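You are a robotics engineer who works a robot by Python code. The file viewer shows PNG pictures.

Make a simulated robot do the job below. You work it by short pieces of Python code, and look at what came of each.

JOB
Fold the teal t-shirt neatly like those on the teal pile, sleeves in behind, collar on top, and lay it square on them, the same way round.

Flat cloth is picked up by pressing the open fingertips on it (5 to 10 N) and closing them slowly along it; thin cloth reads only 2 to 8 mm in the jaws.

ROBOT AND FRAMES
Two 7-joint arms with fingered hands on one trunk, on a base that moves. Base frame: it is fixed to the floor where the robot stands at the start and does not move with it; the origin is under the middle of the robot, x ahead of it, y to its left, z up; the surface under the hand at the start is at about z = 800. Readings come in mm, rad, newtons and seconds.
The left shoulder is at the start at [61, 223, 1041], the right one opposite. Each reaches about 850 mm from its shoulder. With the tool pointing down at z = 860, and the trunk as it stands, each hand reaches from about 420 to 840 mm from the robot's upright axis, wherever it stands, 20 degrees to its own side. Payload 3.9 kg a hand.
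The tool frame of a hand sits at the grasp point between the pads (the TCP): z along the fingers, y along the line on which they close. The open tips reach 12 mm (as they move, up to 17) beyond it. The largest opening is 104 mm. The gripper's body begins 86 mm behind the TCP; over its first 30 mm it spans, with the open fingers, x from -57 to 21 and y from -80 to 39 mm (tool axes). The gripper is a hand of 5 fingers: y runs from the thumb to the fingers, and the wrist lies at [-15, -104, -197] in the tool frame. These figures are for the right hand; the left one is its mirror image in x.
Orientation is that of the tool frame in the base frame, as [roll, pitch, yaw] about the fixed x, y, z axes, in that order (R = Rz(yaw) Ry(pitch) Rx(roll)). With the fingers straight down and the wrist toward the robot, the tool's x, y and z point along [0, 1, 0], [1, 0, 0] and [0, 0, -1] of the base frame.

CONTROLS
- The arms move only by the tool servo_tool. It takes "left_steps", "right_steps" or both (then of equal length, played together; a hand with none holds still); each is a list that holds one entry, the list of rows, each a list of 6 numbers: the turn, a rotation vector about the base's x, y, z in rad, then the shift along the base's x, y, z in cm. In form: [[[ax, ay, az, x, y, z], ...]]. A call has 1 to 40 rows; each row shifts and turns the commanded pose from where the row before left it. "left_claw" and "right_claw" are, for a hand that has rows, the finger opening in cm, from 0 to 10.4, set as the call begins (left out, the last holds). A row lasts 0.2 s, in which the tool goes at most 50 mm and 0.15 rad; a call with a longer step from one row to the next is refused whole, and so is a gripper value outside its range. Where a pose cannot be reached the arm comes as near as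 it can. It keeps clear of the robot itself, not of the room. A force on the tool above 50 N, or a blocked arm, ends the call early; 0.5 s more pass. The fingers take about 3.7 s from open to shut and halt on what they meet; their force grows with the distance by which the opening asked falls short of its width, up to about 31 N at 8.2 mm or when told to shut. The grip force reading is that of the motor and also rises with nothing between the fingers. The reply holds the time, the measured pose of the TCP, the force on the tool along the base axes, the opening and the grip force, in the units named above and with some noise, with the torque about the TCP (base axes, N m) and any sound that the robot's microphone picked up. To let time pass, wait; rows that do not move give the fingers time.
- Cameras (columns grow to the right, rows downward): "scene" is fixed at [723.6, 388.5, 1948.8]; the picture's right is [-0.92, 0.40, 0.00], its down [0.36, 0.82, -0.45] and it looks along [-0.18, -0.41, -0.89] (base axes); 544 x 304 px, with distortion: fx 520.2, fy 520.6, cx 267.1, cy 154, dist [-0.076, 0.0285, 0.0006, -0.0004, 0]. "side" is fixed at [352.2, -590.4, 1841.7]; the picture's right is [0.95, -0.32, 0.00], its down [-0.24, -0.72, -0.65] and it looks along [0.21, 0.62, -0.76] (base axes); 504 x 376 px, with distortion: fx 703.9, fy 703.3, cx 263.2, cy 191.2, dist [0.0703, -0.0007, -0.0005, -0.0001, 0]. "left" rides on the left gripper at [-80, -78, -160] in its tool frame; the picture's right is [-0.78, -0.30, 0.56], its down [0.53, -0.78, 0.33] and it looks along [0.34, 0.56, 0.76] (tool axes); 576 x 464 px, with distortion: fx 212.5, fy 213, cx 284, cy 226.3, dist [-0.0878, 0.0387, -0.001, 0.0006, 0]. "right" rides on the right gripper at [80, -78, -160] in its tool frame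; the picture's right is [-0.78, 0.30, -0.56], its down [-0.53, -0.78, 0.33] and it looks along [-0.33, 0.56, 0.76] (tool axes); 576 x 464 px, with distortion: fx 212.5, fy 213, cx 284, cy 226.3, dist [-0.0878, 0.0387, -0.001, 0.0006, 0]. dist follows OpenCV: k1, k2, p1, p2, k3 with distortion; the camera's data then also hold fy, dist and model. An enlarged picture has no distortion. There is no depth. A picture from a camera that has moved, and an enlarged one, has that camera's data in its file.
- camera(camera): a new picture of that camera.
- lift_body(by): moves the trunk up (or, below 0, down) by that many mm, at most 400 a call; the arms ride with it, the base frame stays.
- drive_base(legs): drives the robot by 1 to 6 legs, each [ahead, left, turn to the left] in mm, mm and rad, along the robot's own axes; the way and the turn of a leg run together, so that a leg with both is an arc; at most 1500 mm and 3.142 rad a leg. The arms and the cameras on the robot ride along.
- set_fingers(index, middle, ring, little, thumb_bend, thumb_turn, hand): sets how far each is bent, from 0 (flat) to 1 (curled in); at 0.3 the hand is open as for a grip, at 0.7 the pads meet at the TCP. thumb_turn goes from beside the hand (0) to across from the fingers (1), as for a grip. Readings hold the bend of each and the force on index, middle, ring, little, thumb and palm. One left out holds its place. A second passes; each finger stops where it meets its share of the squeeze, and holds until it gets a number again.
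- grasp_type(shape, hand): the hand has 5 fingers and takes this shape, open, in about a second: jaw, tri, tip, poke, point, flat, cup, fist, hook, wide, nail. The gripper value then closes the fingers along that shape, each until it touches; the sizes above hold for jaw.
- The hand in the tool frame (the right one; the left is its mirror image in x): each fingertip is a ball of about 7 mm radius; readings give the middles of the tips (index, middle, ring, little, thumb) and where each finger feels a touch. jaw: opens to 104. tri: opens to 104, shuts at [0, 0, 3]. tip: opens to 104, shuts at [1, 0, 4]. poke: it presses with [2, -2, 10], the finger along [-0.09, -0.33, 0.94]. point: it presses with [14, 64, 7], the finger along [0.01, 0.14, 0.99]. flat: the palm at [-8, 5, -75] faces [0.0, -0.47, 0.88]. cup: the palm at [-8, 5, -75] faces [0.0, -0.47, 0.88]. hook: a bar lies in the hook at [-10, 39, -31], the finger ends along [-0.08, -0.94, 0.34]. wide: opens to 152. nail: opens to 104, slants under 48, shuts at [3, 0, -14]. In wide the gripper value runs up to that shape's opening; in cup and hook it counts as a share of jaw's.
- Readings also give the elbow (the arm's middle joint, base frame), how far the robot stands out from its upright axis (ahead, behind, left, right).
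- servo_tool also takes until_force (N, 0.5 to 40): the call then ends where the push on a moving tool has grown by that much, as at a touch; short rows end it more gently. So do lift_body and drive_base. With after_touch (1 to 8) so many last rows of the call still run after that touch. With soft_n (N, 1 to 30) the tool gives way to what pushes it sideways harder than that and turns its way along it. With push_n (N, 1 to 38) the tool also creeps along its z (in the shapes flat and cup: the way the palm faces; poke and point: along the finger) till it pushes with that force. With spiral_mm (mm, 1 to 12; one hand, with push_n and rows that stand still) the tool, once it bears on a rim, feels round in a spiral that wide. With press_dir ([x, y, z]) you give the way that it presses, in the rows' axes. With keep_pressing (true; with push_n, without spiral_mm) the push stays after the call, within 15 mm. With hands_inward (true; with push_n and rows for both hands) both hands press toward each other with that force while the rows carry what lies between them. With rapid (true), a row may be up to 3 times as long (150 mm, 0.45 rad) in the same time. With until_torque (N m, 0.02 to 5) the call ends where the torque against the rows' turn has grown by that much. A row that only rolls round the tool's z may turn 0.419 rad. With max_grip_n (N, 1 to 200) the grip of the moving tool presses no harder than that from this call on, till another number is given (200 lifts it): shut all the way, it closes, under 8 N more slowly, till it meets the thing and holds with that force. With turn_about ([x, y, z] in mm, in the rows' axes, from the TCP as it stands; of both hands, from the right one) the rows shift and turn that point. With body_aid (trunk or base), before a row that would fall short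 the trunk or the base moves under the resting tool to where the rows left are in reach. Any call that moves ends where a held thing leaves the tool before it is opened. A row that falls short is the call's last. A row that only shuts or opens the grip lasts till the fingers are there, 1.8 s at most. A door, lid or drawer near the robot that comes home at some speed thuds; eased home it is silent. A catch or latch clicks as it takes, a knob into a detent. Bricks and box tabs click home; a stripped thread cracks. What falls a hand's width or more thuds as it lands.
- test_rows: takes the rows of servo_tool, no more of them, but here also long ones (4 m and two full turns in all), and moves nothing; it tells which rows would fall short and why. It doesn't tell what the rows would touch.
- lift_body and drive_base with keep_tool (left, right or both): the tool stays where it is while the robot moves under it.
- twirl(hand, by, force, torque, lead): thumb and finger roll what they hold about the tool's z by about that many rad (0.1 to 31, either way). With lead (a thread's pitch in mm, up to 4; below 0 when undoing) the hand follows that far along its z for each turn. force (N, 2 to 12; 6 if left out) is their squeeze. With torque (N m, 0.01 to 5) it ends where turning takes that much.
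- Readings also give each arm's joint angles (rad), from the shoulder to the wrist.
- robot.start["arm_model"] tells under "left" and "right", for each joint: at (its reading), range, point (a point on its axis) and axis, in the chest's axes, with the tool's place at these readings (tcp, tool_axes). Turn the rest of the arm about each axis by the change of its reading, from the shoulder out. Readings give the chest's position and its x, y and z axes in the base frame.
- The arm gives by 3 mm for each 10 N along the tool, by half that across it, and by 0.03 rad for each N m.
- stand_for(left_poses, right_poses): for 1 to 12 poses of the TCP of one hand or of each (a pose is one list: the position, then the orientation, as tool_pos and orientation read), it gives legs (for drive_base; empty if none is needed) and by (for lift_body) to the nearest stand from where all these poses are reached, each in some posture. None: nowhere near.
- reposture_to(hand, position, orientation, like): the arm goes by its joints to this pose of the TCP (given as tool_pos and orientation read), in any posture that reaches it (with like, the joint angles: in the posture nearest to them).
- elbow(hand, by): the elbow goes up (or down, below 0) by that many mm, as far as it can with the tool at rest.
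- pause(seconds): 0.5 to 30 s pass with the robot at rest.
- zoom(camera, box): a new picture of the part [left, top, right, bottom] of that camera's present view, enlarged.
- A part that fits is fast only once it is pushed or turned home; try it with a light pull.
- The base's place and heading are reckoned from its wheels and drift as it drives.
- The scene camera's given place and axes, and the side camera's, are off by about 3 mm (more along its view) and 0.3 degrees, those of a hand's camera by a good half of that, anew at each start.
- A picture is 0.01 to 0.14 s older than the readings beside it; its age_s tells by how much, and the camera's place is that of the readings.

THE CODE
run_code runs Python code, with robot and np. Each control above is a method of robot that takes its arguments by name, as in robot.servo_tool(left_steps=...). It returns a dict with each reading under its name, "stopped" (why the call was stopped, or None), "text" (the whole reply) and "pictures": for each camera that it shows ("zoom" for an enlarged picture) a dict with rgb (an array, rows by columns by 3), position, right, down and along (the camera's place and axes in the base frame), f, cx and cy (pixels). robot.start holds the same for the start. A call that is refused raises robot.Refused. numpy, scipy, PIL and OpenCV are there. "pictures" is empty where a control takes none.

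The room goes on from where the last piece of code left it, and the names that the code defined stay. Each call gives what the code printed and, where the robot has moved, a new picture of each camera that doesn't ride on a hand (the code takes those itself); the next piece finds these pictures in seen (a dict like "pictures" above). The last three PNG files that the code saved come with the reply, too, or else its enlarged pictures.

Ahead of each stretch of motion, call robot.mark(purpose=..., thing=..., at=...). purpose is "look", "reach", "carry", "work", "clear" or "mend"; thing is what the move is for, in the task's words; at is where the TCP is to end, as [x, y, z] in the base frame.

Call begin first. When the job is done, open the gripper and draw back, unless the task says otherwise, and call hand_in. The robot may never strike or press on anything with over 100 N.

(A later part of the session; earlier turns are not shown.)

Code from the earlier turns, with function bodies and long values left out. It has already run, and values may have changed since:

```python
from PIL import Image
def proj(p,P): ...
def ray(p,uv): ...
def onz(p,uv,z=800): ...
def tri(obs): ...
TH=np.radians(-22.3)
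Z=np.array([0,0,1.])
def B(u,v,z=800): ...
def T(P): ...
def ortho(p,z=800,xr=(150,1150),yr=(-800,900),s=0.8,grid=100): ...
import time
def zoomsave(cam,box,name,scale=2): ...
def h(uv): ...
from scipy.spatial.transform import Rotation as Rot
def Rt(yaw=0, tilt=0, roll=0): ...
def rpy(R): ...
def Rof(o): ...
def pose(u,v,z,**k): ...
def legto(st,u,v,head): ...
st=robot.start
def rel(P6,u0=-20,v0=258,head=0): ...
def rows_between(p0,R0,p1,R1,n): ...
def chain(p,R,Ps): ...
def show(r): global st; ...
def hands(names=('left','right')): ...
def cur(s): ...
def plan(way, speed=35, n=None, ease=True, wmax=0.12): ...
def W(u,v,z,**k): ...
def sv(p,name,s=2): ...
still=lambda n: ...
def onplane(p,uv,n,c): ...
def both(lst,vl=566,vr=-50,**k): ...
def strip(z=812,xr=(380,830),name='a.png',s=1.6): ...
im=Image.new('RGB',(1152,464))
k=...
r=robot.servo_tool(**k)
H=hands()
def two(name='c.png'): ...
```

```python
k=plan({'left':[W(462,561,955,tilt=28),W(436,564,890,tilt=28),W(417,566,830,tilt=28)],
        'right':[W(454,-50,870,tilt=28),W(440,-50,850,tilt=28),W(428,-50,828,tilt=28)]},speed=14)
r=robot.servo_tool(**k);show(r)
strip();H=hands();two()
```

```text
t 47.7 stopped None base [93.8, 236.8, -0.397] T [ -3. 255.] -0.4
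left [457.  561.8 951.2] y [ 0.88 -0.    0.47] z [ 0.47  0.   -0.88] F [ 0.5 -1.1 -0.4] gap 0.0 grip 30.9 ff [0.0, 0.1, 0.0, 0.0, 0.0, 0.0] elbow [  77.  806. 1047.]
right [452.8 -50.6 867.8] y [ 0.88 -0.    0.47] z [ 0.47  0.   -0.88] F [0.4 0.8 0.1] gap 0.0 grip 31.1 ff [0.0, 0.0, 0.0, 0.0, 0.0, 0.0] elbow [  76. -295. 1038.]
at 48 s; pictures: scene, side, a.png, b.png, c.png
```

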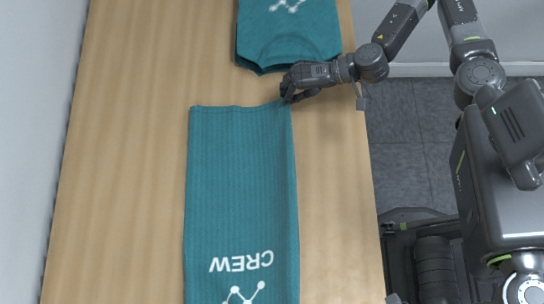

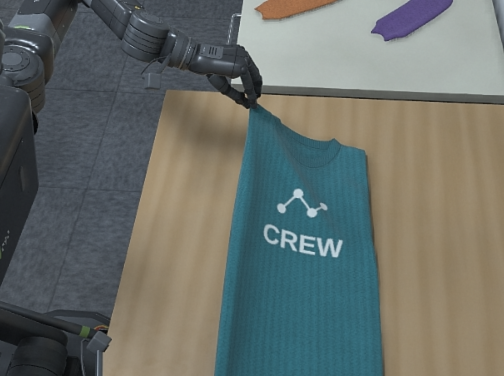

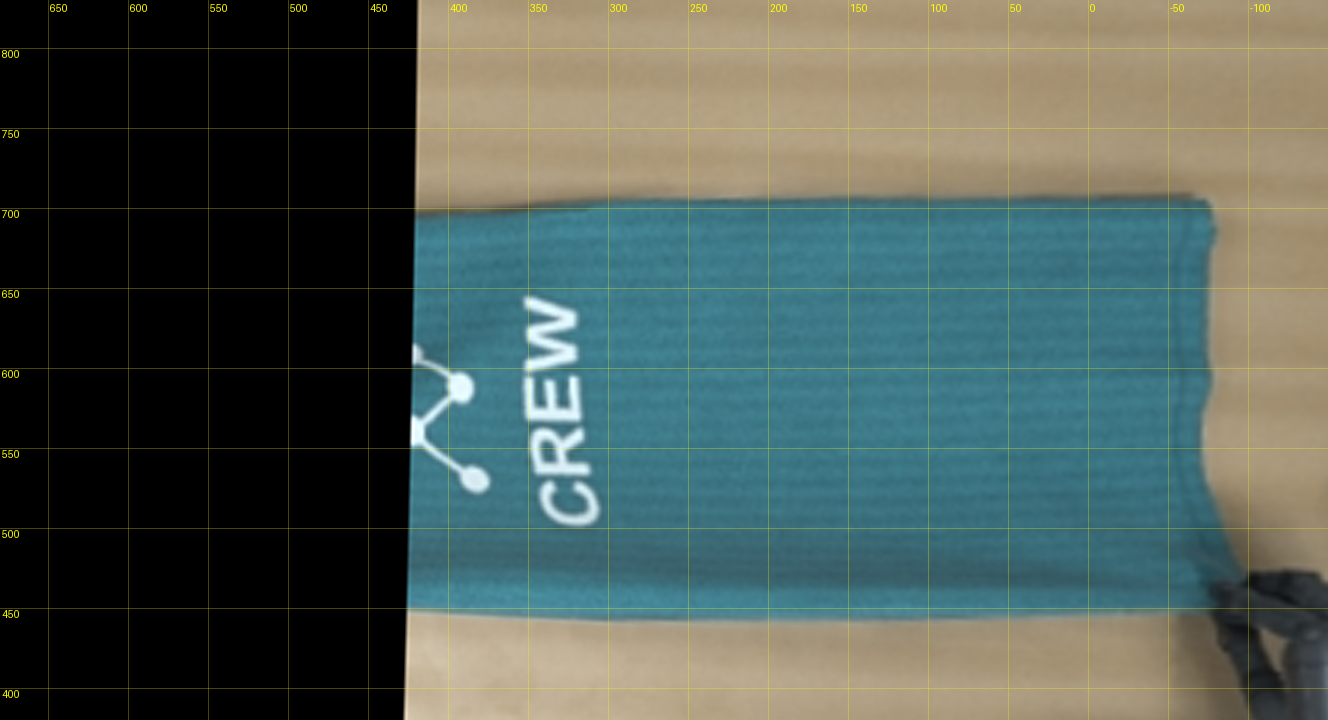

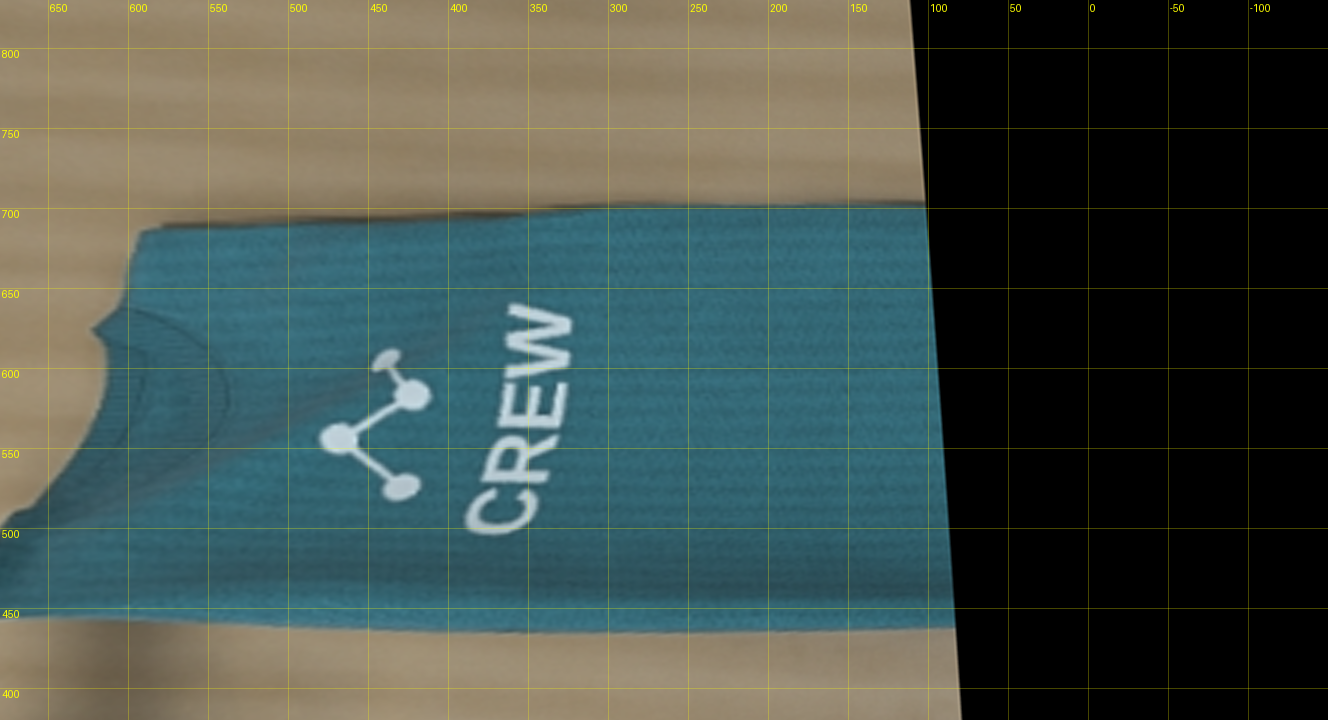

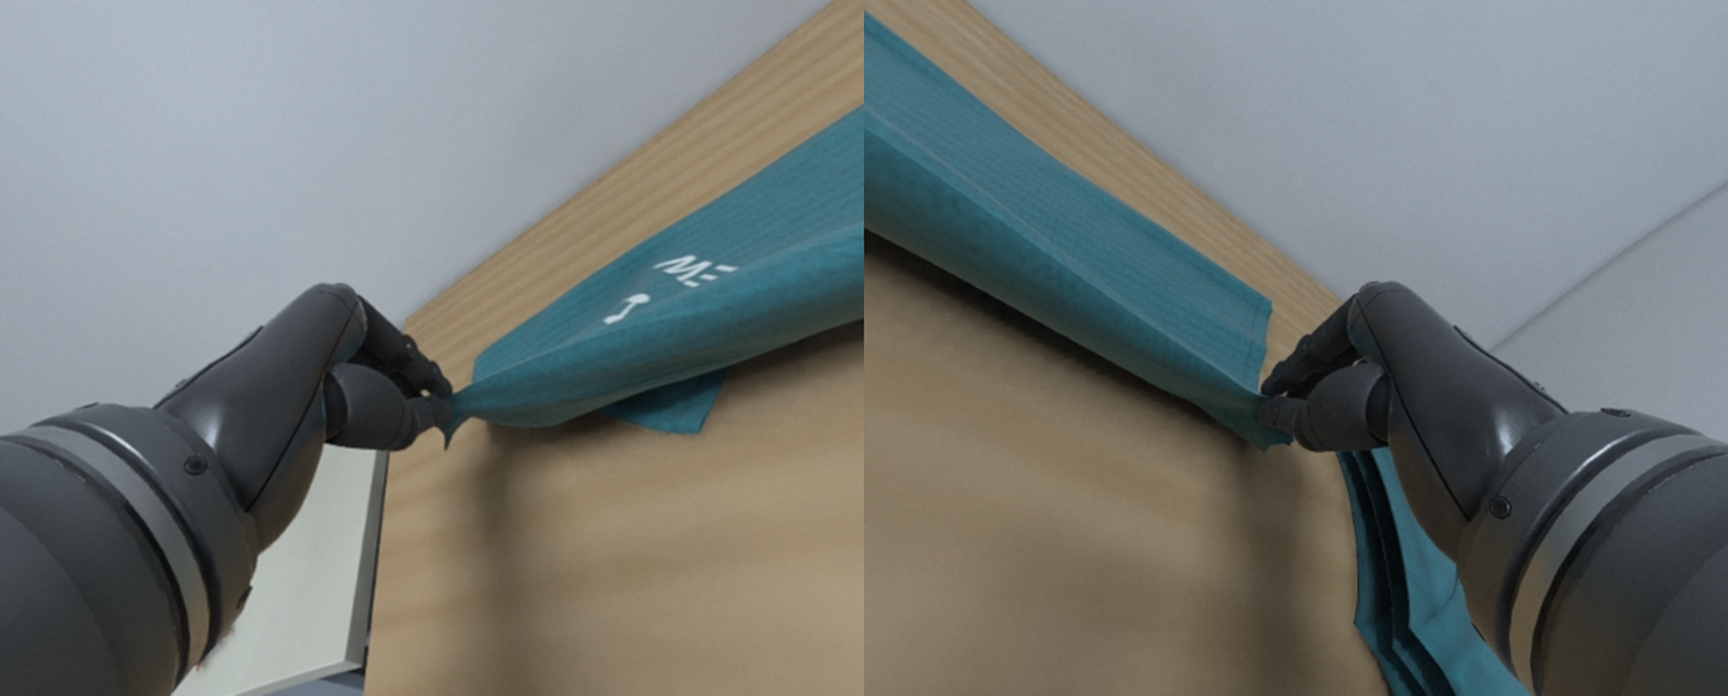

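```python
print(r['text']);print(np.round(k['left_steps'][0],2))
```

```text
clock: 47.7
left_tool_pos: [636.0, 346.4, 951.2]
left_orientation: [2.655, -0.003, 1.18]
left_ft_force: [0.0, -1.2, -0.4]
left_moment: [0.04, 0.04, 0.0]
left_finger_gap: 0.0
left_grasp_force: 30.9
left_shape: jaw
left_bend: [0.68, 0.71, 0.72, 0.72, 0.7, 1.0]
left_finger forces: [0.0, 0.1, 0.0, 0.0, 0.0, 0.0]
left_fingertips: [[-8.1, 5.7, 5.1], [12.3, -0.6, 3.7], [26.2, -0.2, 1.0], [42.0, 2.3, -12.3], [0.1, -7.1, 4.0]]
left_joint angles: [1.548, 1.593, -1.206, 2.51, 0.71, -1.047, 1.169]
left_elbow: [376.9, 717.0, 1047.0]
left hand out of reach, approached as far as the arm can: row 4 (row 4: joint 4 at its end (1 is at the shoulder); short by 4.0 mm and 0.0 rad)
right_tool_pos: [399.7, -218.6, 867.8]
right_orientation: [2.655, -0.005, 1.179]
right_ft_force: [0.7, 0.6, 0.1]
right_moment: [0.03, 0.05, 0.01]
right_finger_gap: 0.0
right_grasp_force: 31.1
right_shape: jaw
right_bend: [0.68, 0.71, 0.72, 0.72, 0.7, 1.0]
right_finger forces: [0.0, 0.0, 0.0, 0.0, 0.0, 0.0]
right_fingertips: [[5.5, 3.6, 5.3], [-11.6, 3.8, 6.1], [-26.7, -1.5, 1.0], [-43.0, 1.5, -11.2], [1.0, -8.2, 3.2]]
right_joint angles: [1.482, 1.574, -1.529, 2.508, 0.262, -0.944, 1.421]
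right_elbow: [-42.0, -302.0, 1038.0]
left joints allow a turn about the tool's z of: [4.189, 0.0]
right joints allow a turn about the tool's z of: [0.0, -0.524]
trunk travel left (down, up): [-167.0, 225.0]
robot x, y, heading: [93.8, 236.8, -0.397]
stands out: [480.0, 430.0, 620.0, 620.0]
chest position: [116.7, 228.2, 1048.7]
chest axes: [[0.9081, -0.379, -0.1782], [0.3852, 0.9228, 0.0], [0.1644, -0.0686, 0.984]]
[[ 0.   -0.   -0.   -0.45  0.18  0.19]
 [ 0.   -0.   -0.   -0.92  0.36  0.24]
 [ 0.   -0.   -0.   -0.9   0.4   0.06]
 [ 0.    0.    0.   -0.57  0.29 -0.56]
 [ 0.    0.    0.   -0.45  0.25 -1.15]
 [ 0.    0.    0.   -0.37  0.22 -1.5 ]
 [ 0.    0.    0.   -0.34  0.2  -1.6 ]
 [ 0.    0.    0.   -0.35  0.2  -1.45]
 [ 0.    0.    0.   -0.38  0.2  -1.23]
 [ 0.    0.    0.   -0.36  0.2  -1.23]
 [ 0.    0.    0.   -0.35  0.19 -1.24]
 [ 0.    0.    0.   -0.33  0.18 -1.24]
 [ 0.    0.    0.   -0.22  0.12 -0.87]
 [ 0.    0.    0.   -0.1   0.05 -0.41]]
at 48 s; pictures: none, as the robot has not moved
```

```python
k=plan({'left':[W(433,564,890,tilt=18),W(412,566,829,tilt=14)],
        'right':[W(439,-50,848,tilt=19),W(427,-50,827,tilt=15)]},speed=14)
t=robot.test_rows(**k)['text'];print(t[:400])
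if t.startswith('every row'):
    robot.mark(purpose='work',thing='teal t-shirt: lay the near fold down',at=[float(a) for a in B(412,566,829)])
    r=robot.servo_tool(**k);show(r)
    strip();H=hands();two()
```

```text
left hand would fall short: row 8 (row 8: joint 4 at its end (1 is at the shoulder); short by 14.0 mm and 0.017 rad; the last pose is in reach with the trunk moved by 50.0 mm; with body_aid the robot looks for a place from which the rows are in reach)
left fingertips at the last pose, as now bent (base frame): [[599.0, 358.0, 825.0], [602.0, 378.0, 825.0], [607.0, 392.0, 828.0], [611.0, 406.0, 841
at 48 s; pictures: scene, side
```

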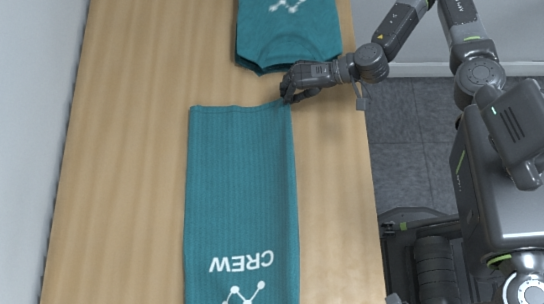

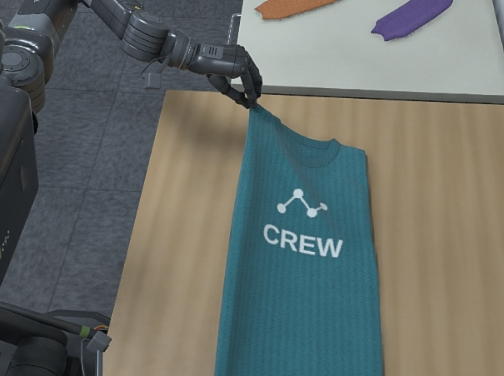

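```python
show(st)
AM=robot.start['arm_model']
def fk(s,q):
    m=AM[s];R=np.eye(3);t=np.zeros(3);pts=[]
    for i in range(7):
        p=np.array(m['point'][i]);pts.append(R@p+t)
        Ri=Rot.from_rotvec(np.array(m['axis'][i])/np.linalg.norm(m['axis'][i])*(q[i]-m['at'][i])).as_matrix()
        t=R@(p-Ri@p)+t;R=R@Ri
    return R@np.array(m['tcp'])+t,R@np.array(m['tool_axes']).T,np.array(pts)
C=np.array(st['chest position']);CA=np.array(st['chest axes']).T
for s in ('left','right'):
    p,R,pts=fk(s,st[s+'_joint angles']);print(s,(CA@p+C-st[s+'_tool_pos']).round(1),(CA@pts[3]+C-st[s+'_elbow']).round(1),Rot.from_matrix((CA@R).T@Rof(st[s+'_orientation'])).magnitude())
for tl in (28,20,14):
    r_=robot.stand_for(left_poses=[pose(457,562,951,tilt=28),pose(412,566,829,tilt=tl)],right_poses=[pose(453,-50,868,tilt=28),pose(427,-50,827,tilt=tl)]);print(tl,r_['text'].replace('\n',' '))
for tl in (8,4,0):
    k=plan({'left':[W(433,564,890,tilt=(28+tl)/2-3),W(412,566,829,tilt=tl)],'right':[W(439,-50,848,tilt=(28+tl)/2-3),W(427,-50,827,tilt=tl)]},speed=14)
    print(tl,robot.test_rows(**k)['text'][:200])
```

```text
t 47.7 stopped None base [93.8, 236.8, -0.397] T [ -3. 255.] -0.4
left [457.  561.8 951.2] y [ 0.88 -0.    0.47] z [ 0.47  0.   -0.88] F [ 0.5 -1.1 -0.4] gap 0.0 grip 30.9 ff [0.0, 0.1, 0.0, 0.0, 0.0, 0.0] elbow [  77.  806. 1047.]
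right [452.8 -50.6 867.8] y [ 0.88 -0.    0.47] z [ 0.47  0.   -0.88] F [0.4 0.8 0.1] gap 0.0 grip 31.1 ff [0.0, 0.0, 0.0, 0.0, 0.0, 0.0] elbow [  76. -295. 1038.]
left [-1.2  0.3  1.7] [-1.5 -0.   0.1] 0.003241702666549417
right [-1.1  0.7  1.7] [-1.6  0.2  0. ] 0.0033688934413135755
28 legs: [] by: 100.0
20 legs: [] by: 100.0
14 legs: [] by: 100.0
8 every row is in reach
left fingertips at the last pose, as now bent (base frame): [[599.0, 359.0, 825.0], [601.0, 378.0, 825.0], [606.0, 392.0, 828.0], [612.0, 406.0, 841.0], [590.0, 370.0, 824.0]]
ri
4 every row is in reach
left fingertips at the last pose, as now bent (base frame): [[598.0, 359.0, 824.0], [601.0, 378.0, 825.0], [606.0, 392.0, 828.0], [613.0, 406.0, 841.0], [590.0, 370.0, 825.0]]
ri
0 every row is in reach
left fingertips at the last pose, as now bent (base frame): [[598.0, 359.0, 824.0], [601.0, 378.0, 825.0], [606.0, 392.0, 828.0], [614.0, 405.0, 841.0], [590.0, 370.0, 825.0]]
ri
at 48 s; pictures: scene, side
```

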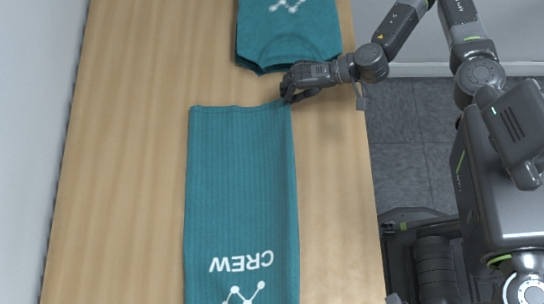

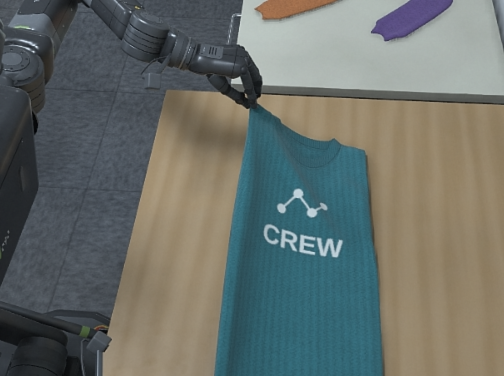

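```python
robot.mark(purpose='work',thing='teal t-shirt: lay the near fold down',at=[float(a) for a in B(412,566,829)])
r=robot.lift_body(by=100,keep_tool='both');show(r);print(r['chest position'],r['chest axes'],r['left_joint angles'],r['right_joint angles'])
for tl in (24,18,12):
    k=plan({'left':[W(433,564,890,tilt=(28+tl)/2),W(412,566,829,tilt=tl)],'right':[W(439,-50,848,tilt=(28+tl)/2),W(427,-50,827,tilt=tl)]},speed=14)
    t=robot.test_rows(**k)['text'];print(tl,t[:200])
    if t.startswith('every row'):
        r=robot.servo_tool(**k);show(r);break
strip();H=hands();two()
```

```text
t 48.3 stopped None base [93.8, 236.8, -0.397] T [ -3. 255.] -0.4
left [457.2 561.9 951.3] y [ 0.88 -0.    0.47] z [ 0.47  0.   -0.88] F [ 0.5 -1.1 -0.3] gap 0.0 grip 31.2 ff [0.1, 0.0, 0.0, 0.0, 0.0, 0.0] elbow [  77.  806. 1047.]
right [452.8 -50.5 867.9] y [ 0.88 -0.    0.47] z [ 0.47  0.   -0.88] F [0.4 0.8 0.2] gap 0.0 grip 30.8 ff [0.1, 0.0, 0.0, 0.0, 0.1, 0.0] elbow [  76. -295. 1038.]
[116.7, 228.2, 1048.7] [[0.9081, -0.379, -0.1782], [0.3852, 0.9228, 0.0], [0.1644, -0.0686, 0.984]] [1.548, 1.593, -1.206, 2.51, 0.71, -1.047, 1.169] [1.482, 1.574, -1.529, 2.508, 0.262, -0.944, 1.421]
24 left hand would fall short: row 2, 3, 4, 5, 6, 7, 9, 11 (row 2: joint 4 at its end (1 is at the shoulder); short by 10.0 mm and 0.0 rad; the last pose is in reach with the trunk moved by 50.0 mm; with
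18 left hand would fall short: row 2, 4, 6, 8 (row 2: joint 4 at its end (1 is at the shoulder); short by 7.0 mm and 0.0 rad; the last pose is in reach with the trunk moved by 50.0 mm; with body_aid the 
12 left hand would fall short: row 3 (row 3: joint 4 at its end (1 is at the shoulder); short by 8.0 mm and 0.017 rad; another posture of the arm reaches the last pose; with body_aid the robot looks for
at 48 s; pictures: scene, side, a.png, b.png, c.png
```

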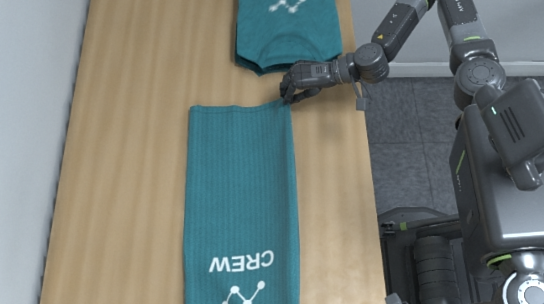

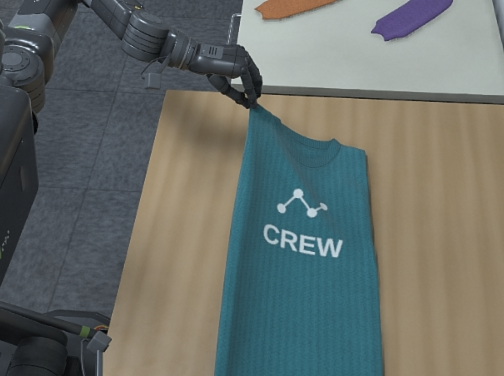

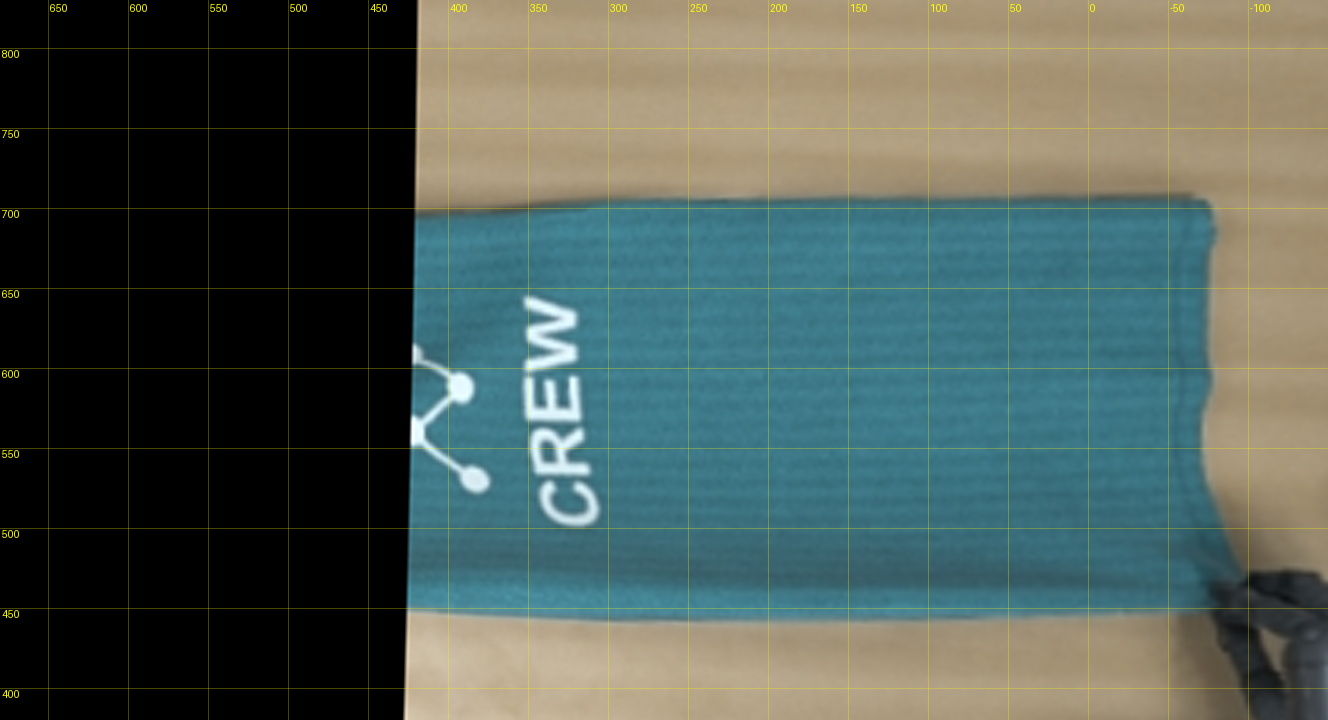

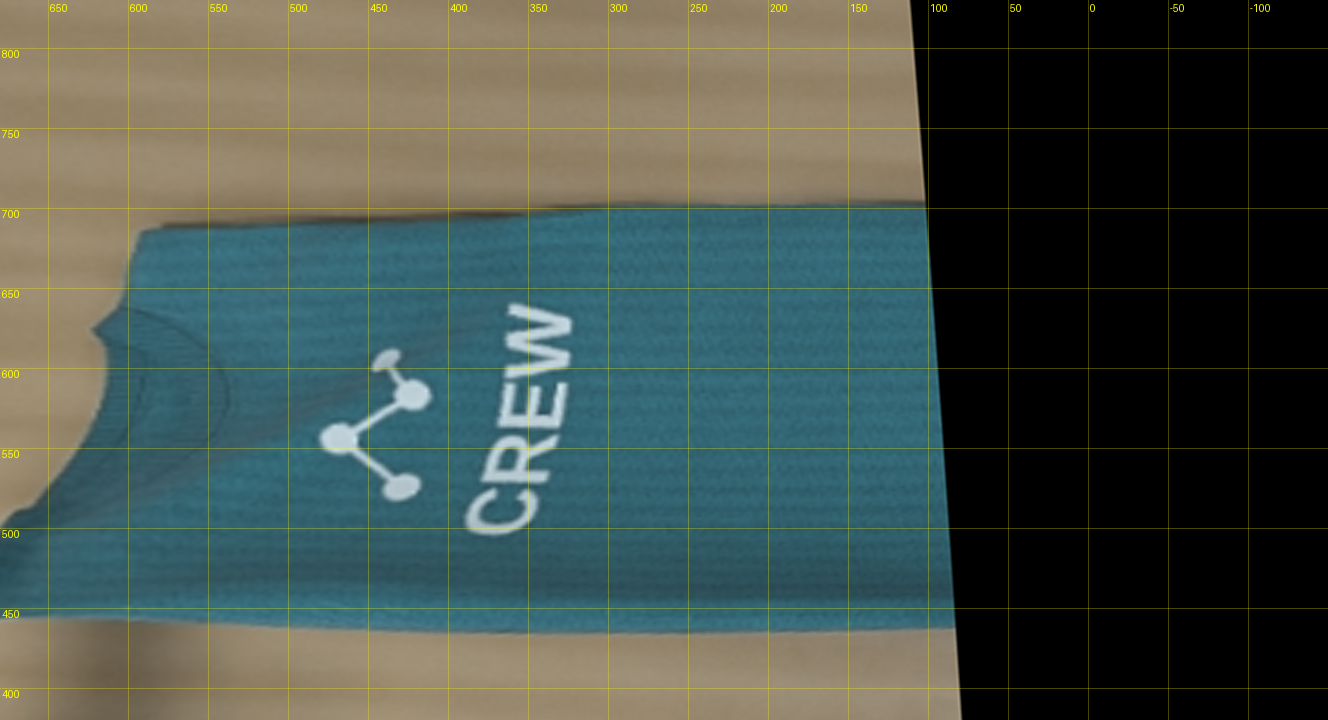

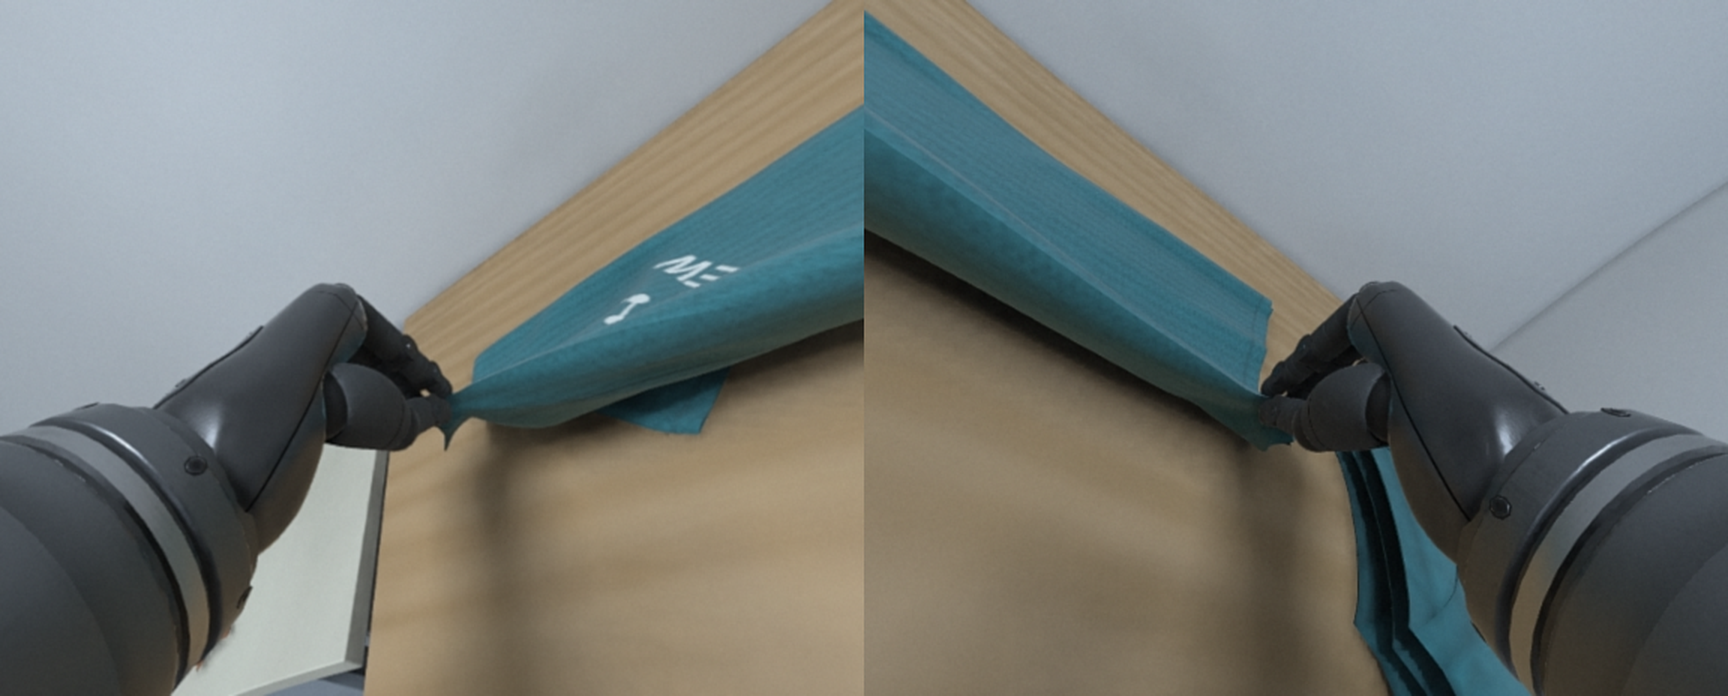

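```python
print([l for l in r['text'].split('\n') if not l.startswith(('left_','right_'))])
from scipy.optimize import least_squares
def chest(u,v,head,dz=0,pitch=10.4):
    Rb=Rot.from_rotvec(Z*(TH+np.radians(head))).as_matrix()
    return B(u,v,0)+Rb@np.array([20,0,1047.7+dz]),Rb@Rot.from_rotvec([0,np.radians(pitch),0]).as_matrix()
def ik(s,p,R,Cc,q0):
    lo,hi=np.array(AM[s]['range']).T;pc=Cc[1].T@(p-Cc[0]);Rc=Cc[1].T@R;mid=(lo+hi)/2;half=(hi-lo)/2
    def f(q):
        a,b,pts=fk(s,q)
        return np.r_[(a-pc)/10,Rot.from_matrix(b@Rc.T).as_rotvec()*20,0.15*((q-mid)/half)**3,0.02*(q-q0)]
    o=least_squares(f,np.clip(q0,lo+1e-3,hi-1e-3),bounds=(lo,hi),max_nfev=40)
    a,b,pts=fk(s,o.x)
    return o.x,np.linalg.norm(a-pc)+200*Rot.from_matrix(b@Rc.T).magnitude(),np.min(np.minimum(o.x-lo,hi-o.x)),(Cc[1]@pts.T).T+Cc[0]
def evalseq(seq,stand,verbose=True):
    Cc=chest(*stand);out=[]
    for s in seq:
        q=np.array(AM[s]['at'])
        for p,R in seq[s]:
            q,e,m,pts=ik(s,p,R,Cc,q);out.append((e,m))
            if verbose: print(' ',s,T(p).round(),'err',round(e,1),'margin',round(m,2),'q',q.round(2),'elb',T(pts[3]).round(),'wr',T(pts[5]).round())
    return max(o[0] for o in out),min(o[1] for o in out)
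pinch={'left':[W(672,265,818,yaw=-90),W(672,265,1190,yaw=-90)],'right':[W(448,265,818,yaw=-90),W(448,265,1190,yaw=-90)]}
lay={'left':[W(555,-150,1190,yaw=-90),W(555,-350,1030,yaw=-90),W(555,-535,865,yaw=-90)],'right':[W(330,-150,1190,yaw=-90),W(330,-350,1030,yaw=-90),W(330,-535,865,yaw=-90)]}
t0=time.time()
for stand in [(-3,255,0,0),(-80,255,0,0),(-80,255,0,100),(0,450,-30,0),(0,450,-30,100),(30,550,-45,100),(-40,400,-15,100)]:
    print('pinch',stand,np.round(evalseq(pinch,stand,False),2))
for stand in [(-130,-100,0,0),(-130,-100,0,100),(-80,-100,-25,100),(-80,0,-25,100),(-30,0,-45,100),(-30,80,-45,100),(0,100,-60,100)]:
    print('lay',stand,np.round(evalseq(lay,stand,False),2))
print(time.time()-t0)
```

```text
['clock: 48.3', 'right hand out of reach, approached as far as the arm can: row 1', 'trunk travel left (down, up): [-167.0, 224.0]', 'robot x, y, heading: [93.8, 236.8, -0.397]', 'stands out: [480.0, 430.0, 620.0, 620.0]', 'chest position: [116.7, 228.2, 1048.7]', 'chest axes: [[0.9081, -0.379, -0.1782], [0.3852, 0.9228, 0.0], [0.1644, -0.0686, 0.984]]']
pinch (-3, 255, 0, 0) [94.45  0.  ]
pinch (-80, 255, 0, 0) [157.79   0.  ]
pinch (-80, 255, 0, 100) [120.59   0.  ]
pinch (0, 450, -30, 0) [42.32  0.  ]
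pinch (0, 450, -30, 100) [0.2  0.03]
pinch (30, 550, -45, 100) [0.06 0.12]
pinch (-40, 400, -15, 100) [65.22  0.  ]
lay (-130, -100, 0, 0) [240.66   0.  ]
lay (-130, -100, 0, 100) [248.85   0.  ]
lay (-80, -100, -25, 100) [89.5  0. ]
lay (-80, 0, -25, 100) [169.29   0.  ]
lay (-30, 0, -45, 100) [5.298e+01 4.000e-02]
lay (-30, 80, -45, 100) [1.229e+02 9.000e-02]
lay (0, 100, -60, 100) [61.74  0.08]
2.758990526199341
at 48 s; pictures: none, as the robot has not moved
```

```python
tl=8
k=plan({'left':[W(433,564,890,tilt=15),W(412,566,830,tilt=tl)],'right':[W(439,-50,848,tilt=15),W(427,-50,828,tilt=tl)]},speed=14)
t=robot.test_rows(**k)['text'];print(t[:100])
if t.startswith('every row'):
    r=robot.servo_tool(**k);show(r);print([l for l in r['text'].split('\n') if 'reach' in l])
strip();H=hands();two()
```

```text
every row is in reach
left fingertips at the last pose, as now bent (base frame): [[599.0, 359.0, 82
t 51.1 stopped None base [93.8, 236.8, -0.397] T [ -3. 255.] -0.4
left [412.4 565.6 830.1] y [0.99 0.   0.14] z [ 0.14  0.   -0.99] F [ 0.8 -0.6  0.9] gap 0.0 grip 30.7 ff [0.1, 0.0, 0.0, 0.0, 0.0, 0.1] elbow [  81.  806. 1040.]
right [427.2 -50.2 827.7] y [0.99 0.   0.14] z [ 0.14  0.   -0.99] F [0.1 0.8 0.2] gap 0.0 grip 31.5 ff [0.1, 0.0, 0.0, 0.0, 0.0, 0.1] elbow [  98. -294. 1034.]
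[]
at 52 s; pictures: scene, side, a.png, b.png, c.png
```

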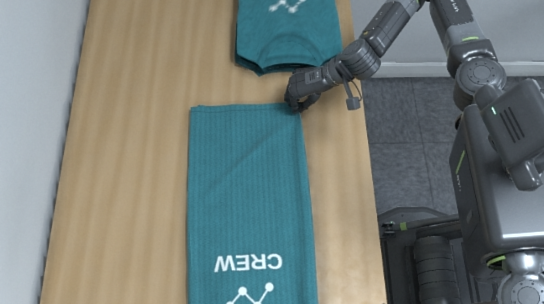

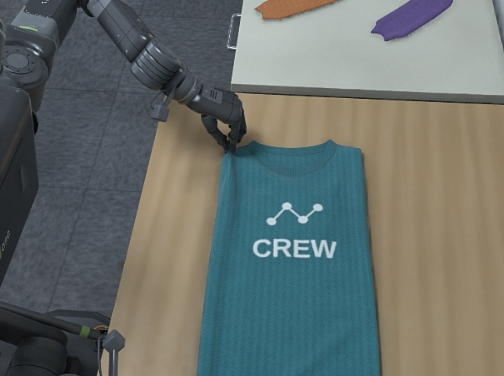

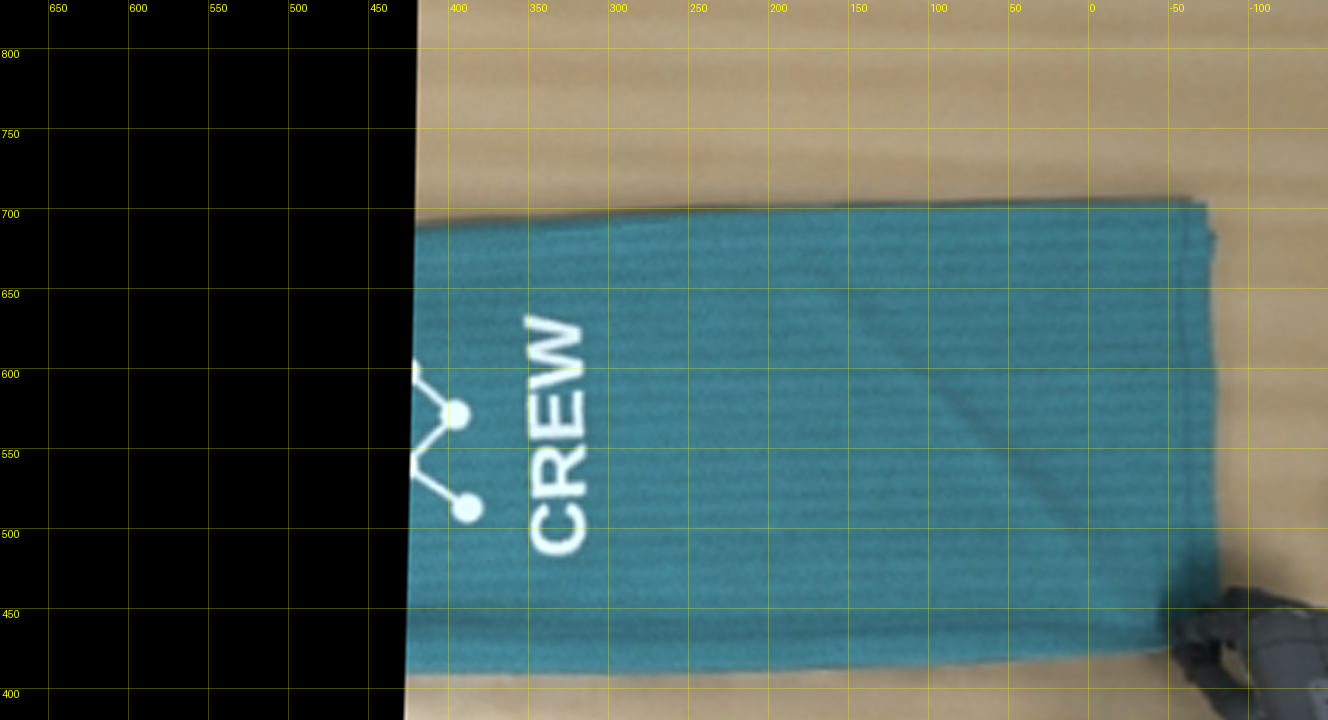

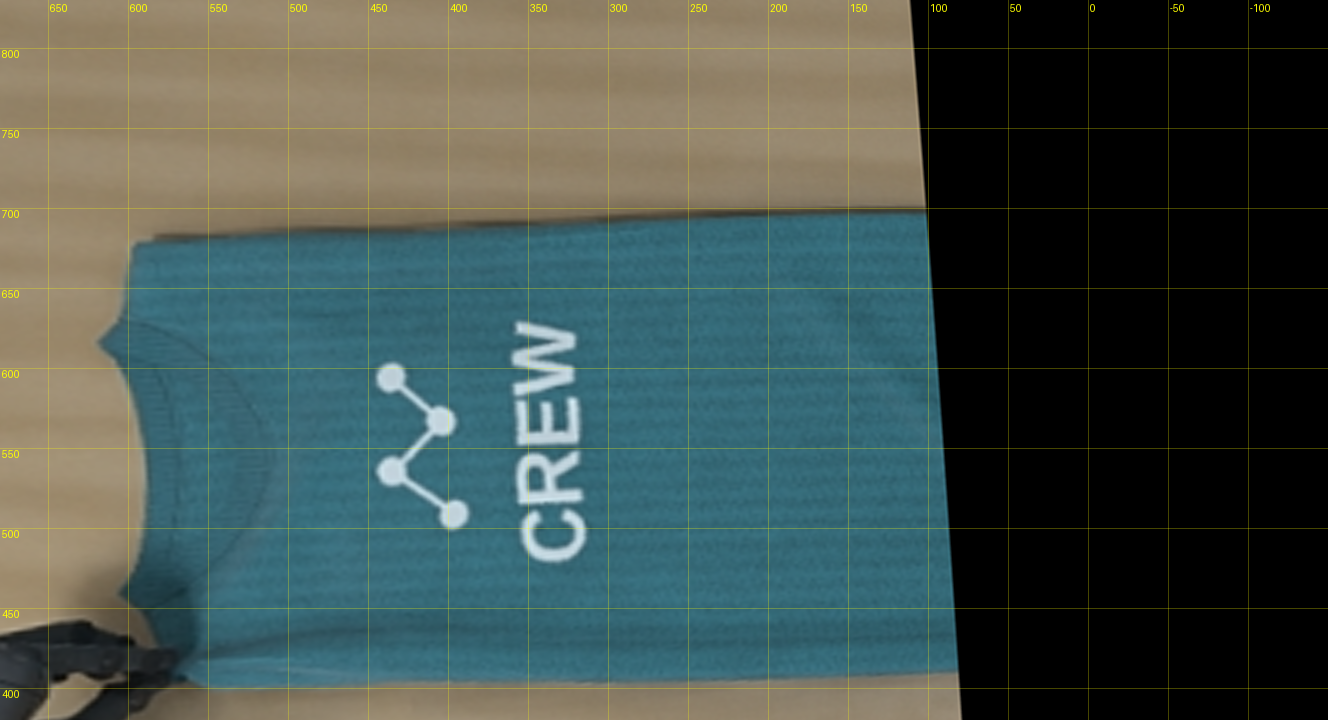

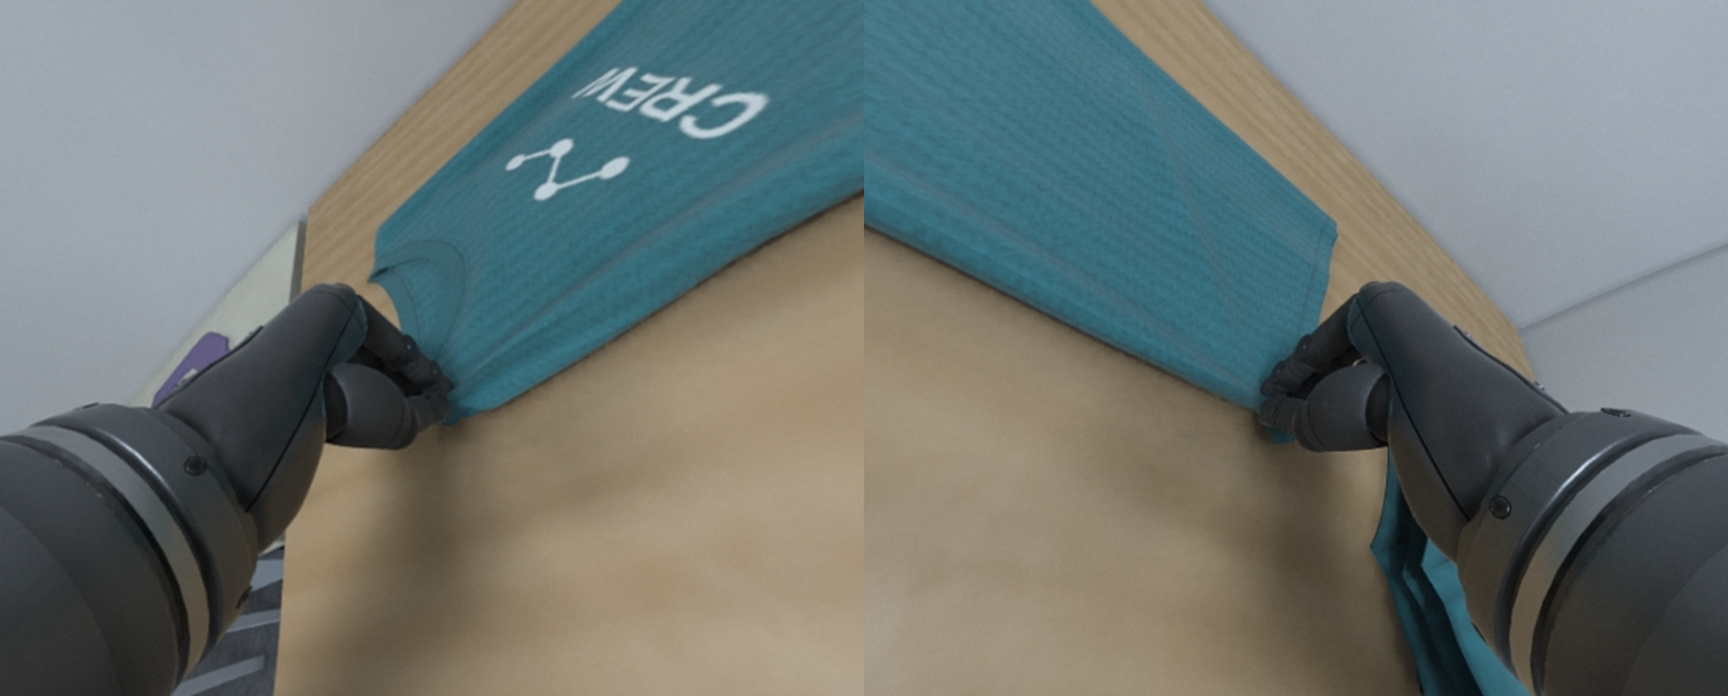

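```python
import itertools
def mk(uL,uR,wps):
    return {'left':[W(uL,v,z,yaw=yl,tilt=tl,roll=rl) for v,z,(yl,tl,rl),_ in wps],'right':[W(uR,v,z,yaw=yr,tilt=tr,roll=rr) for v,z,_,(yr,tr,rr) in wps]}
pinch=mk(668,438,[(265,818,(-90,0,0),(-90,0,0)),(200,1000,(-90,10,0),(-85,5,8)),(130,1190,(-90,20,0),(-80,10,15))])
lay=mk(557,327,[(-150,1200,(-90,20,0),(-80,10,15)),(-350,1030,(-90,5,0),(-85,0,8)),(-535,865,(-90,-8,0),(-90,-8,0))])
res=[]
for u0,v0,hd in itertools.product((-20,40),(300,380,460,540),(-30,-45,-60)):
    res.append((np.round(evalseq(pinch,(u0,v0,hd,130,7),False),2),u0,v0,hd))
for x in sorted(res,key=lambda a:(a[0][0]>1,-a[0][1],a[0][0]))[:10]: print('pinch',x)
res=[]
for u0,v0,hd in itertools.product((-100,-40,20),(-180,-120,-60,0,60),(-30,-45,-60)):
    res.append((np.round(evalseq(lay,(u0,v0,hd,130,7),False),2),u0,v0,hd))
for x in sorted(res,key=lambda a:(a[0][0]>1,-a[0][1],a[0][0]))[:12]: print('lay',x)
```

```text
pinch (array([0.06, 0.22]), 40, 460, -30)
pinch (array([0.02, 0.21]), 40, 540, -45)
pinch (array([0.05, 0.09]), 40, 380, -30)
pinch (array([0.04, 0.04]), 40, 460, -45)
pinch (array([0.04, 0.  ]), -20, 380, -30)
pinch (array([20.6,  0.1]), 40, 540, -30)
pinch (array([22.1 ,  0.09]), -20, 460, -30)
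pinch (array([64.78,  0.09]), -20, 540, -30)
pinch (array([10.29,  0.04]), -20, 540, -45)
pinch (array([20.36,  0.  ]), 40, 540, -60)
lay (array([0.04, 0.08]), 20, 0, -60)
lay (array([1.54, 0.09]), 20, -60, -45)
lay (array([43.48,  0.09]), 20, 60, -60)
lay (array([51.33,  0.09]), 20, 0, -45)
lay (array([84.73,  0.09]), -40, 0, -45)
lay (array([1.0463e+02, 9.0000e-02]), 20, 60, -45)
lay (array([1.3654e+02, 9.0000e-02]), -40, 60, -45)
lay (array([1.7224e+02, 9.0000e-02]), -100, 60, -45)
lay (array([1.8536e+02, 9.0000e-02]), -100, 0, -30)
lay (array([9.7e+01, 8.0e-02]), -40, -60, -30)
lay (array([12.75,  0.06]), 20, -120, -30)
lay (array([1.3677e+02, 6.0000e-02]), -100, -60, -30)
at 52 s; pictures: none, as the robot has not moved
```

```python
for s_ in [(40,480,-35,130,7)]:
    print('pinch',s_);evalseq(pinch,s_)
for s_ in [(20,0,-60,130,7),(20,-60,-50,130,7),(20,-60,-50,70,8.5),(40,-40,-55,200,5)]:
    print('lay',s_);evalseq(lay,s_)
z9=zoomsave('scene',[340,40,544,304],'a.png')
z10=zoomsave('side',[0,60,160,376],'b.png')
```

```text
pinch (40, 480, -35, 130, 7)
  left [668. 265. 818.] err 0.0 margin 1.02 q [ 1.31  0.62 -1.4   1.1   1.7  -0.84 -0.66] elb [ 528.  623. 1074.] wr [ 683.  369. 1015.]
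  left [ 668.  200. 1000.] err 0.0 margin 0.91 q [ 1.42  0.54 -1.03  1.15  1.56 -1.09 -0.51] elb [ 535.  592. 1106.] wr [ 683.  337. 1176.]
  left [ 668.  130. 1190.] err 0.0 margin 0.69 q [ 1.75  0.29 -0.92  0.78  1.61 -1.2  -0.54] elb [ 521.  512. 1204.] wr [ 683.  296. 1340.]
  right [438. 265. 818.] err 0.0 margin 0.22 q [ 1.54 -0.15 -1.92  1.44  1.13 -1.79  2.61] elb [ 257.  138. 1118.] wr [ 423.  369. 1015.]
  right [ 438.  200. 1000.] err 0.0 margin 0.33 q [ 2.12  0.02 -1.96  1.77  1.42 -1.67  2.59] elb [ 213.   99. 1302.] wr [ 387.  317. 1184.]
  right [ 438.  130. 1190.] err 0.0 margin 0.31 q [ 2.44  0.27 -1.85  1.75  1.46 -1.69  2.23] elb [ 116.   70. 1387.] wr [ 355.  255. 1356.]
lay (20, 0, -60, 130, 7)
  left [ 557. -150. 1200.] err 0.0 margin 0.52 q [ 1.8   1.74 -1.04  1.99  2.02 -1.17 -0.18] elb [ 505.  257. 1180.] wr [ 572.   16. 1350.]
  left [ 557. -350. 1030.] err 0.0 margin 0.79 q [ 1.47  1.11 -1.14  1.72  1.46 -1.08  0.06] elb [ 569.   66. 1146.] wr [ 572. -229. 1217.]
  left [ 557. -535.  865.] err 0.0 margin 0.4 q [ 1.43  0.23 -1.07  0.44  1.27 -1.05 -0.42] elb [ 448. -184. 1100.] wr [ 572. -459. 1075.]
  right [ 327. -150. 1200.] err 0.0 margin 0.08 q [ 2.71 -0.32 -1.46  1.66  1.77 -1.69  2.42] elb [  39. -238. 1434.] wr [ 244.  -25. 1366.]
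  right [ 327. -350. 1030.] err 0.0 margin 0.38 q [ 2.11 -0.03 -1.79  1.76  1.35 -1.56  2.26] elb [  30. -408. 1302.] wr [ 276. -250. 1223.]
  right [ 327. -535.  865.] err 0.0 margin 0.48 q [ 1.54  0.08 -1.65  1.13  0.96 -1.45  1.66] elb [  13. -445. 1122.] wr [ 312. -459. 1075.]
lay (20, -60, -50, 130, 7)
  left [ 557. -150. 1200.] err 0.0 margin 0.56 q [ 1.74  1.63 -1.    1.95  2.1  -1.17 -0.28] elb [ 478.  251. 1184.] wr [ 572.   16. 1350.]
  left [ 557. -350. 1030.] err 0.0 margin 0.78 q [ 1.49  1.   -1.16  1.74  1.5  -1.09  0.01] elb [ 554.   64. 1143.] wr [ 572. -229. 1217.]
  left [ 557. -535.  865.] err 0.0 margin 0.57 q [ 1.42  0.18 -1.17  0.61  1.31 -1.06 -0.36] elb [ 461. -177. 1093.] wr [ 572. -459. 1075.]
  right [ 327. -150. 1200.] err 0.0 margin 0.04 q [ 2.79 -0.36 -1.46  1.62  1.91 -1.77  2.54] elb [  75. -266. 1441.] wr [ 244.  -25. 1366.]
  right [ 327. -350. 1030.] err 0.0 margin 0.41 q [ 2.22  0.01 -1.85  1.93  1.49 -1.58  2.52] elb [  83. -456. 1334.] wr [ 276. -250. 1223.]
  right [ 327. -535.  865.] err 0.0 margin 0.48 q [ 1.62  0.3  -1.79  1.52  1.05 -1.53  1.99] elb [  30. -542. 1148.] wr [ 312. -459. 1075.]
lay (20, -60, -50, 70, 8.5)
  left [ 557. -150. 1200.] err 0.0 margin 0.62 q [ 1.78  1.47 -0.8   1.82  2.04 -1.39 -0.16] elb [ 506.  213. 1130.] wr [ 572.   16. 1350.]
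  left [ 557. -350. 1030.] err 0.0 margin 0.81 q [ 1.67  0.98 -1.17  1.69  1.58 -1.2   0.01] elb [ 556.   54. 1111.] wr [ 572. -229. 1217.]
  left [ 557. -535.  865.] err 0.0 margin 0.62 q [ 1.54  0.22 -1.21  0.69  1.36 -1.15 -0.29] elb [ 474. -173. 1062.] wr [ 572. -459. 1075.]
  right [ 327. -150. 1200.] err 0.0 margin 0.08 q [ 2.87 -0.32 -1.42  1.48  1.93 -1.85  2.39] elb [  58. -263. 1392.] wr [ 244.  -25. 1366.]
  right [ 327. -350. 1030.] err 0.0 margin 0.4 q [ 2.38  0.04 -1.78  1.88  1.62 -1.6   2.41] elb [  60. -444. 1310.] wr [ 276. -250. 1223.]
  right [ 327. -535.  865.] err 0.0 margin 0.47 q [ 1.82  0.31 -1.83  1.56  1.21 -1.54  1.99] elb [  28. -542. 1141.] wr [ 312. -459. 1075.]
lay (40, -40, -55, 200, 5)
  left [ 557. -150. 1200.] err 0.0 margin 0.36 q [ 1.82  1.85 -1.32  2.16  2.04 -0.97 -0.31] elb [ 478.  281. 1238.] wr [ 572.   16. 1350.]
  left [ 557. -350. 1030.] err 0.0 margin 0.68 q [ 1.27  1.09 -1.16  1.83  1.35 -0.94  0.1 ] elb [ 578.   73. 1189.] wr [ 572. -229. 1217.]
  left [ 557. -535.  865.] err 0.0 margin 0.55 q [ 1.26  0.21 -1.12  0.59  1.23 -0.95 -0.35] elb [ 470. -178. 1126.] wr [ 572. -459. 1075.]
  right [ 327. -150. 1200.] err 0.0 margin 0.0 q [ 2.69 -0.4  -1.5   1.82  1.83 -1.64  2.7 ] elb [  96. -255. 1498.] wr [ 244.  -25. 1366.]
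  right [ 327. -350. 1030.] err 0.0 margin 0.39 q [ 1.95 -0.01 -1.88  1.95  1.24 -1.61  2.54] elb [  89. -461. 1335.] wr [ 276. -250. 1223.]
  right [ 327. -535.  865.] err 0.0 margin 0.53 q [ 1.35  0.24 -1.66  1.36  0.81 -1.48  1.85] elb [  20. -500. 1145.] wr [ 312. -459. 1075.]
at 52 s; pictures: a.png, b.png
```

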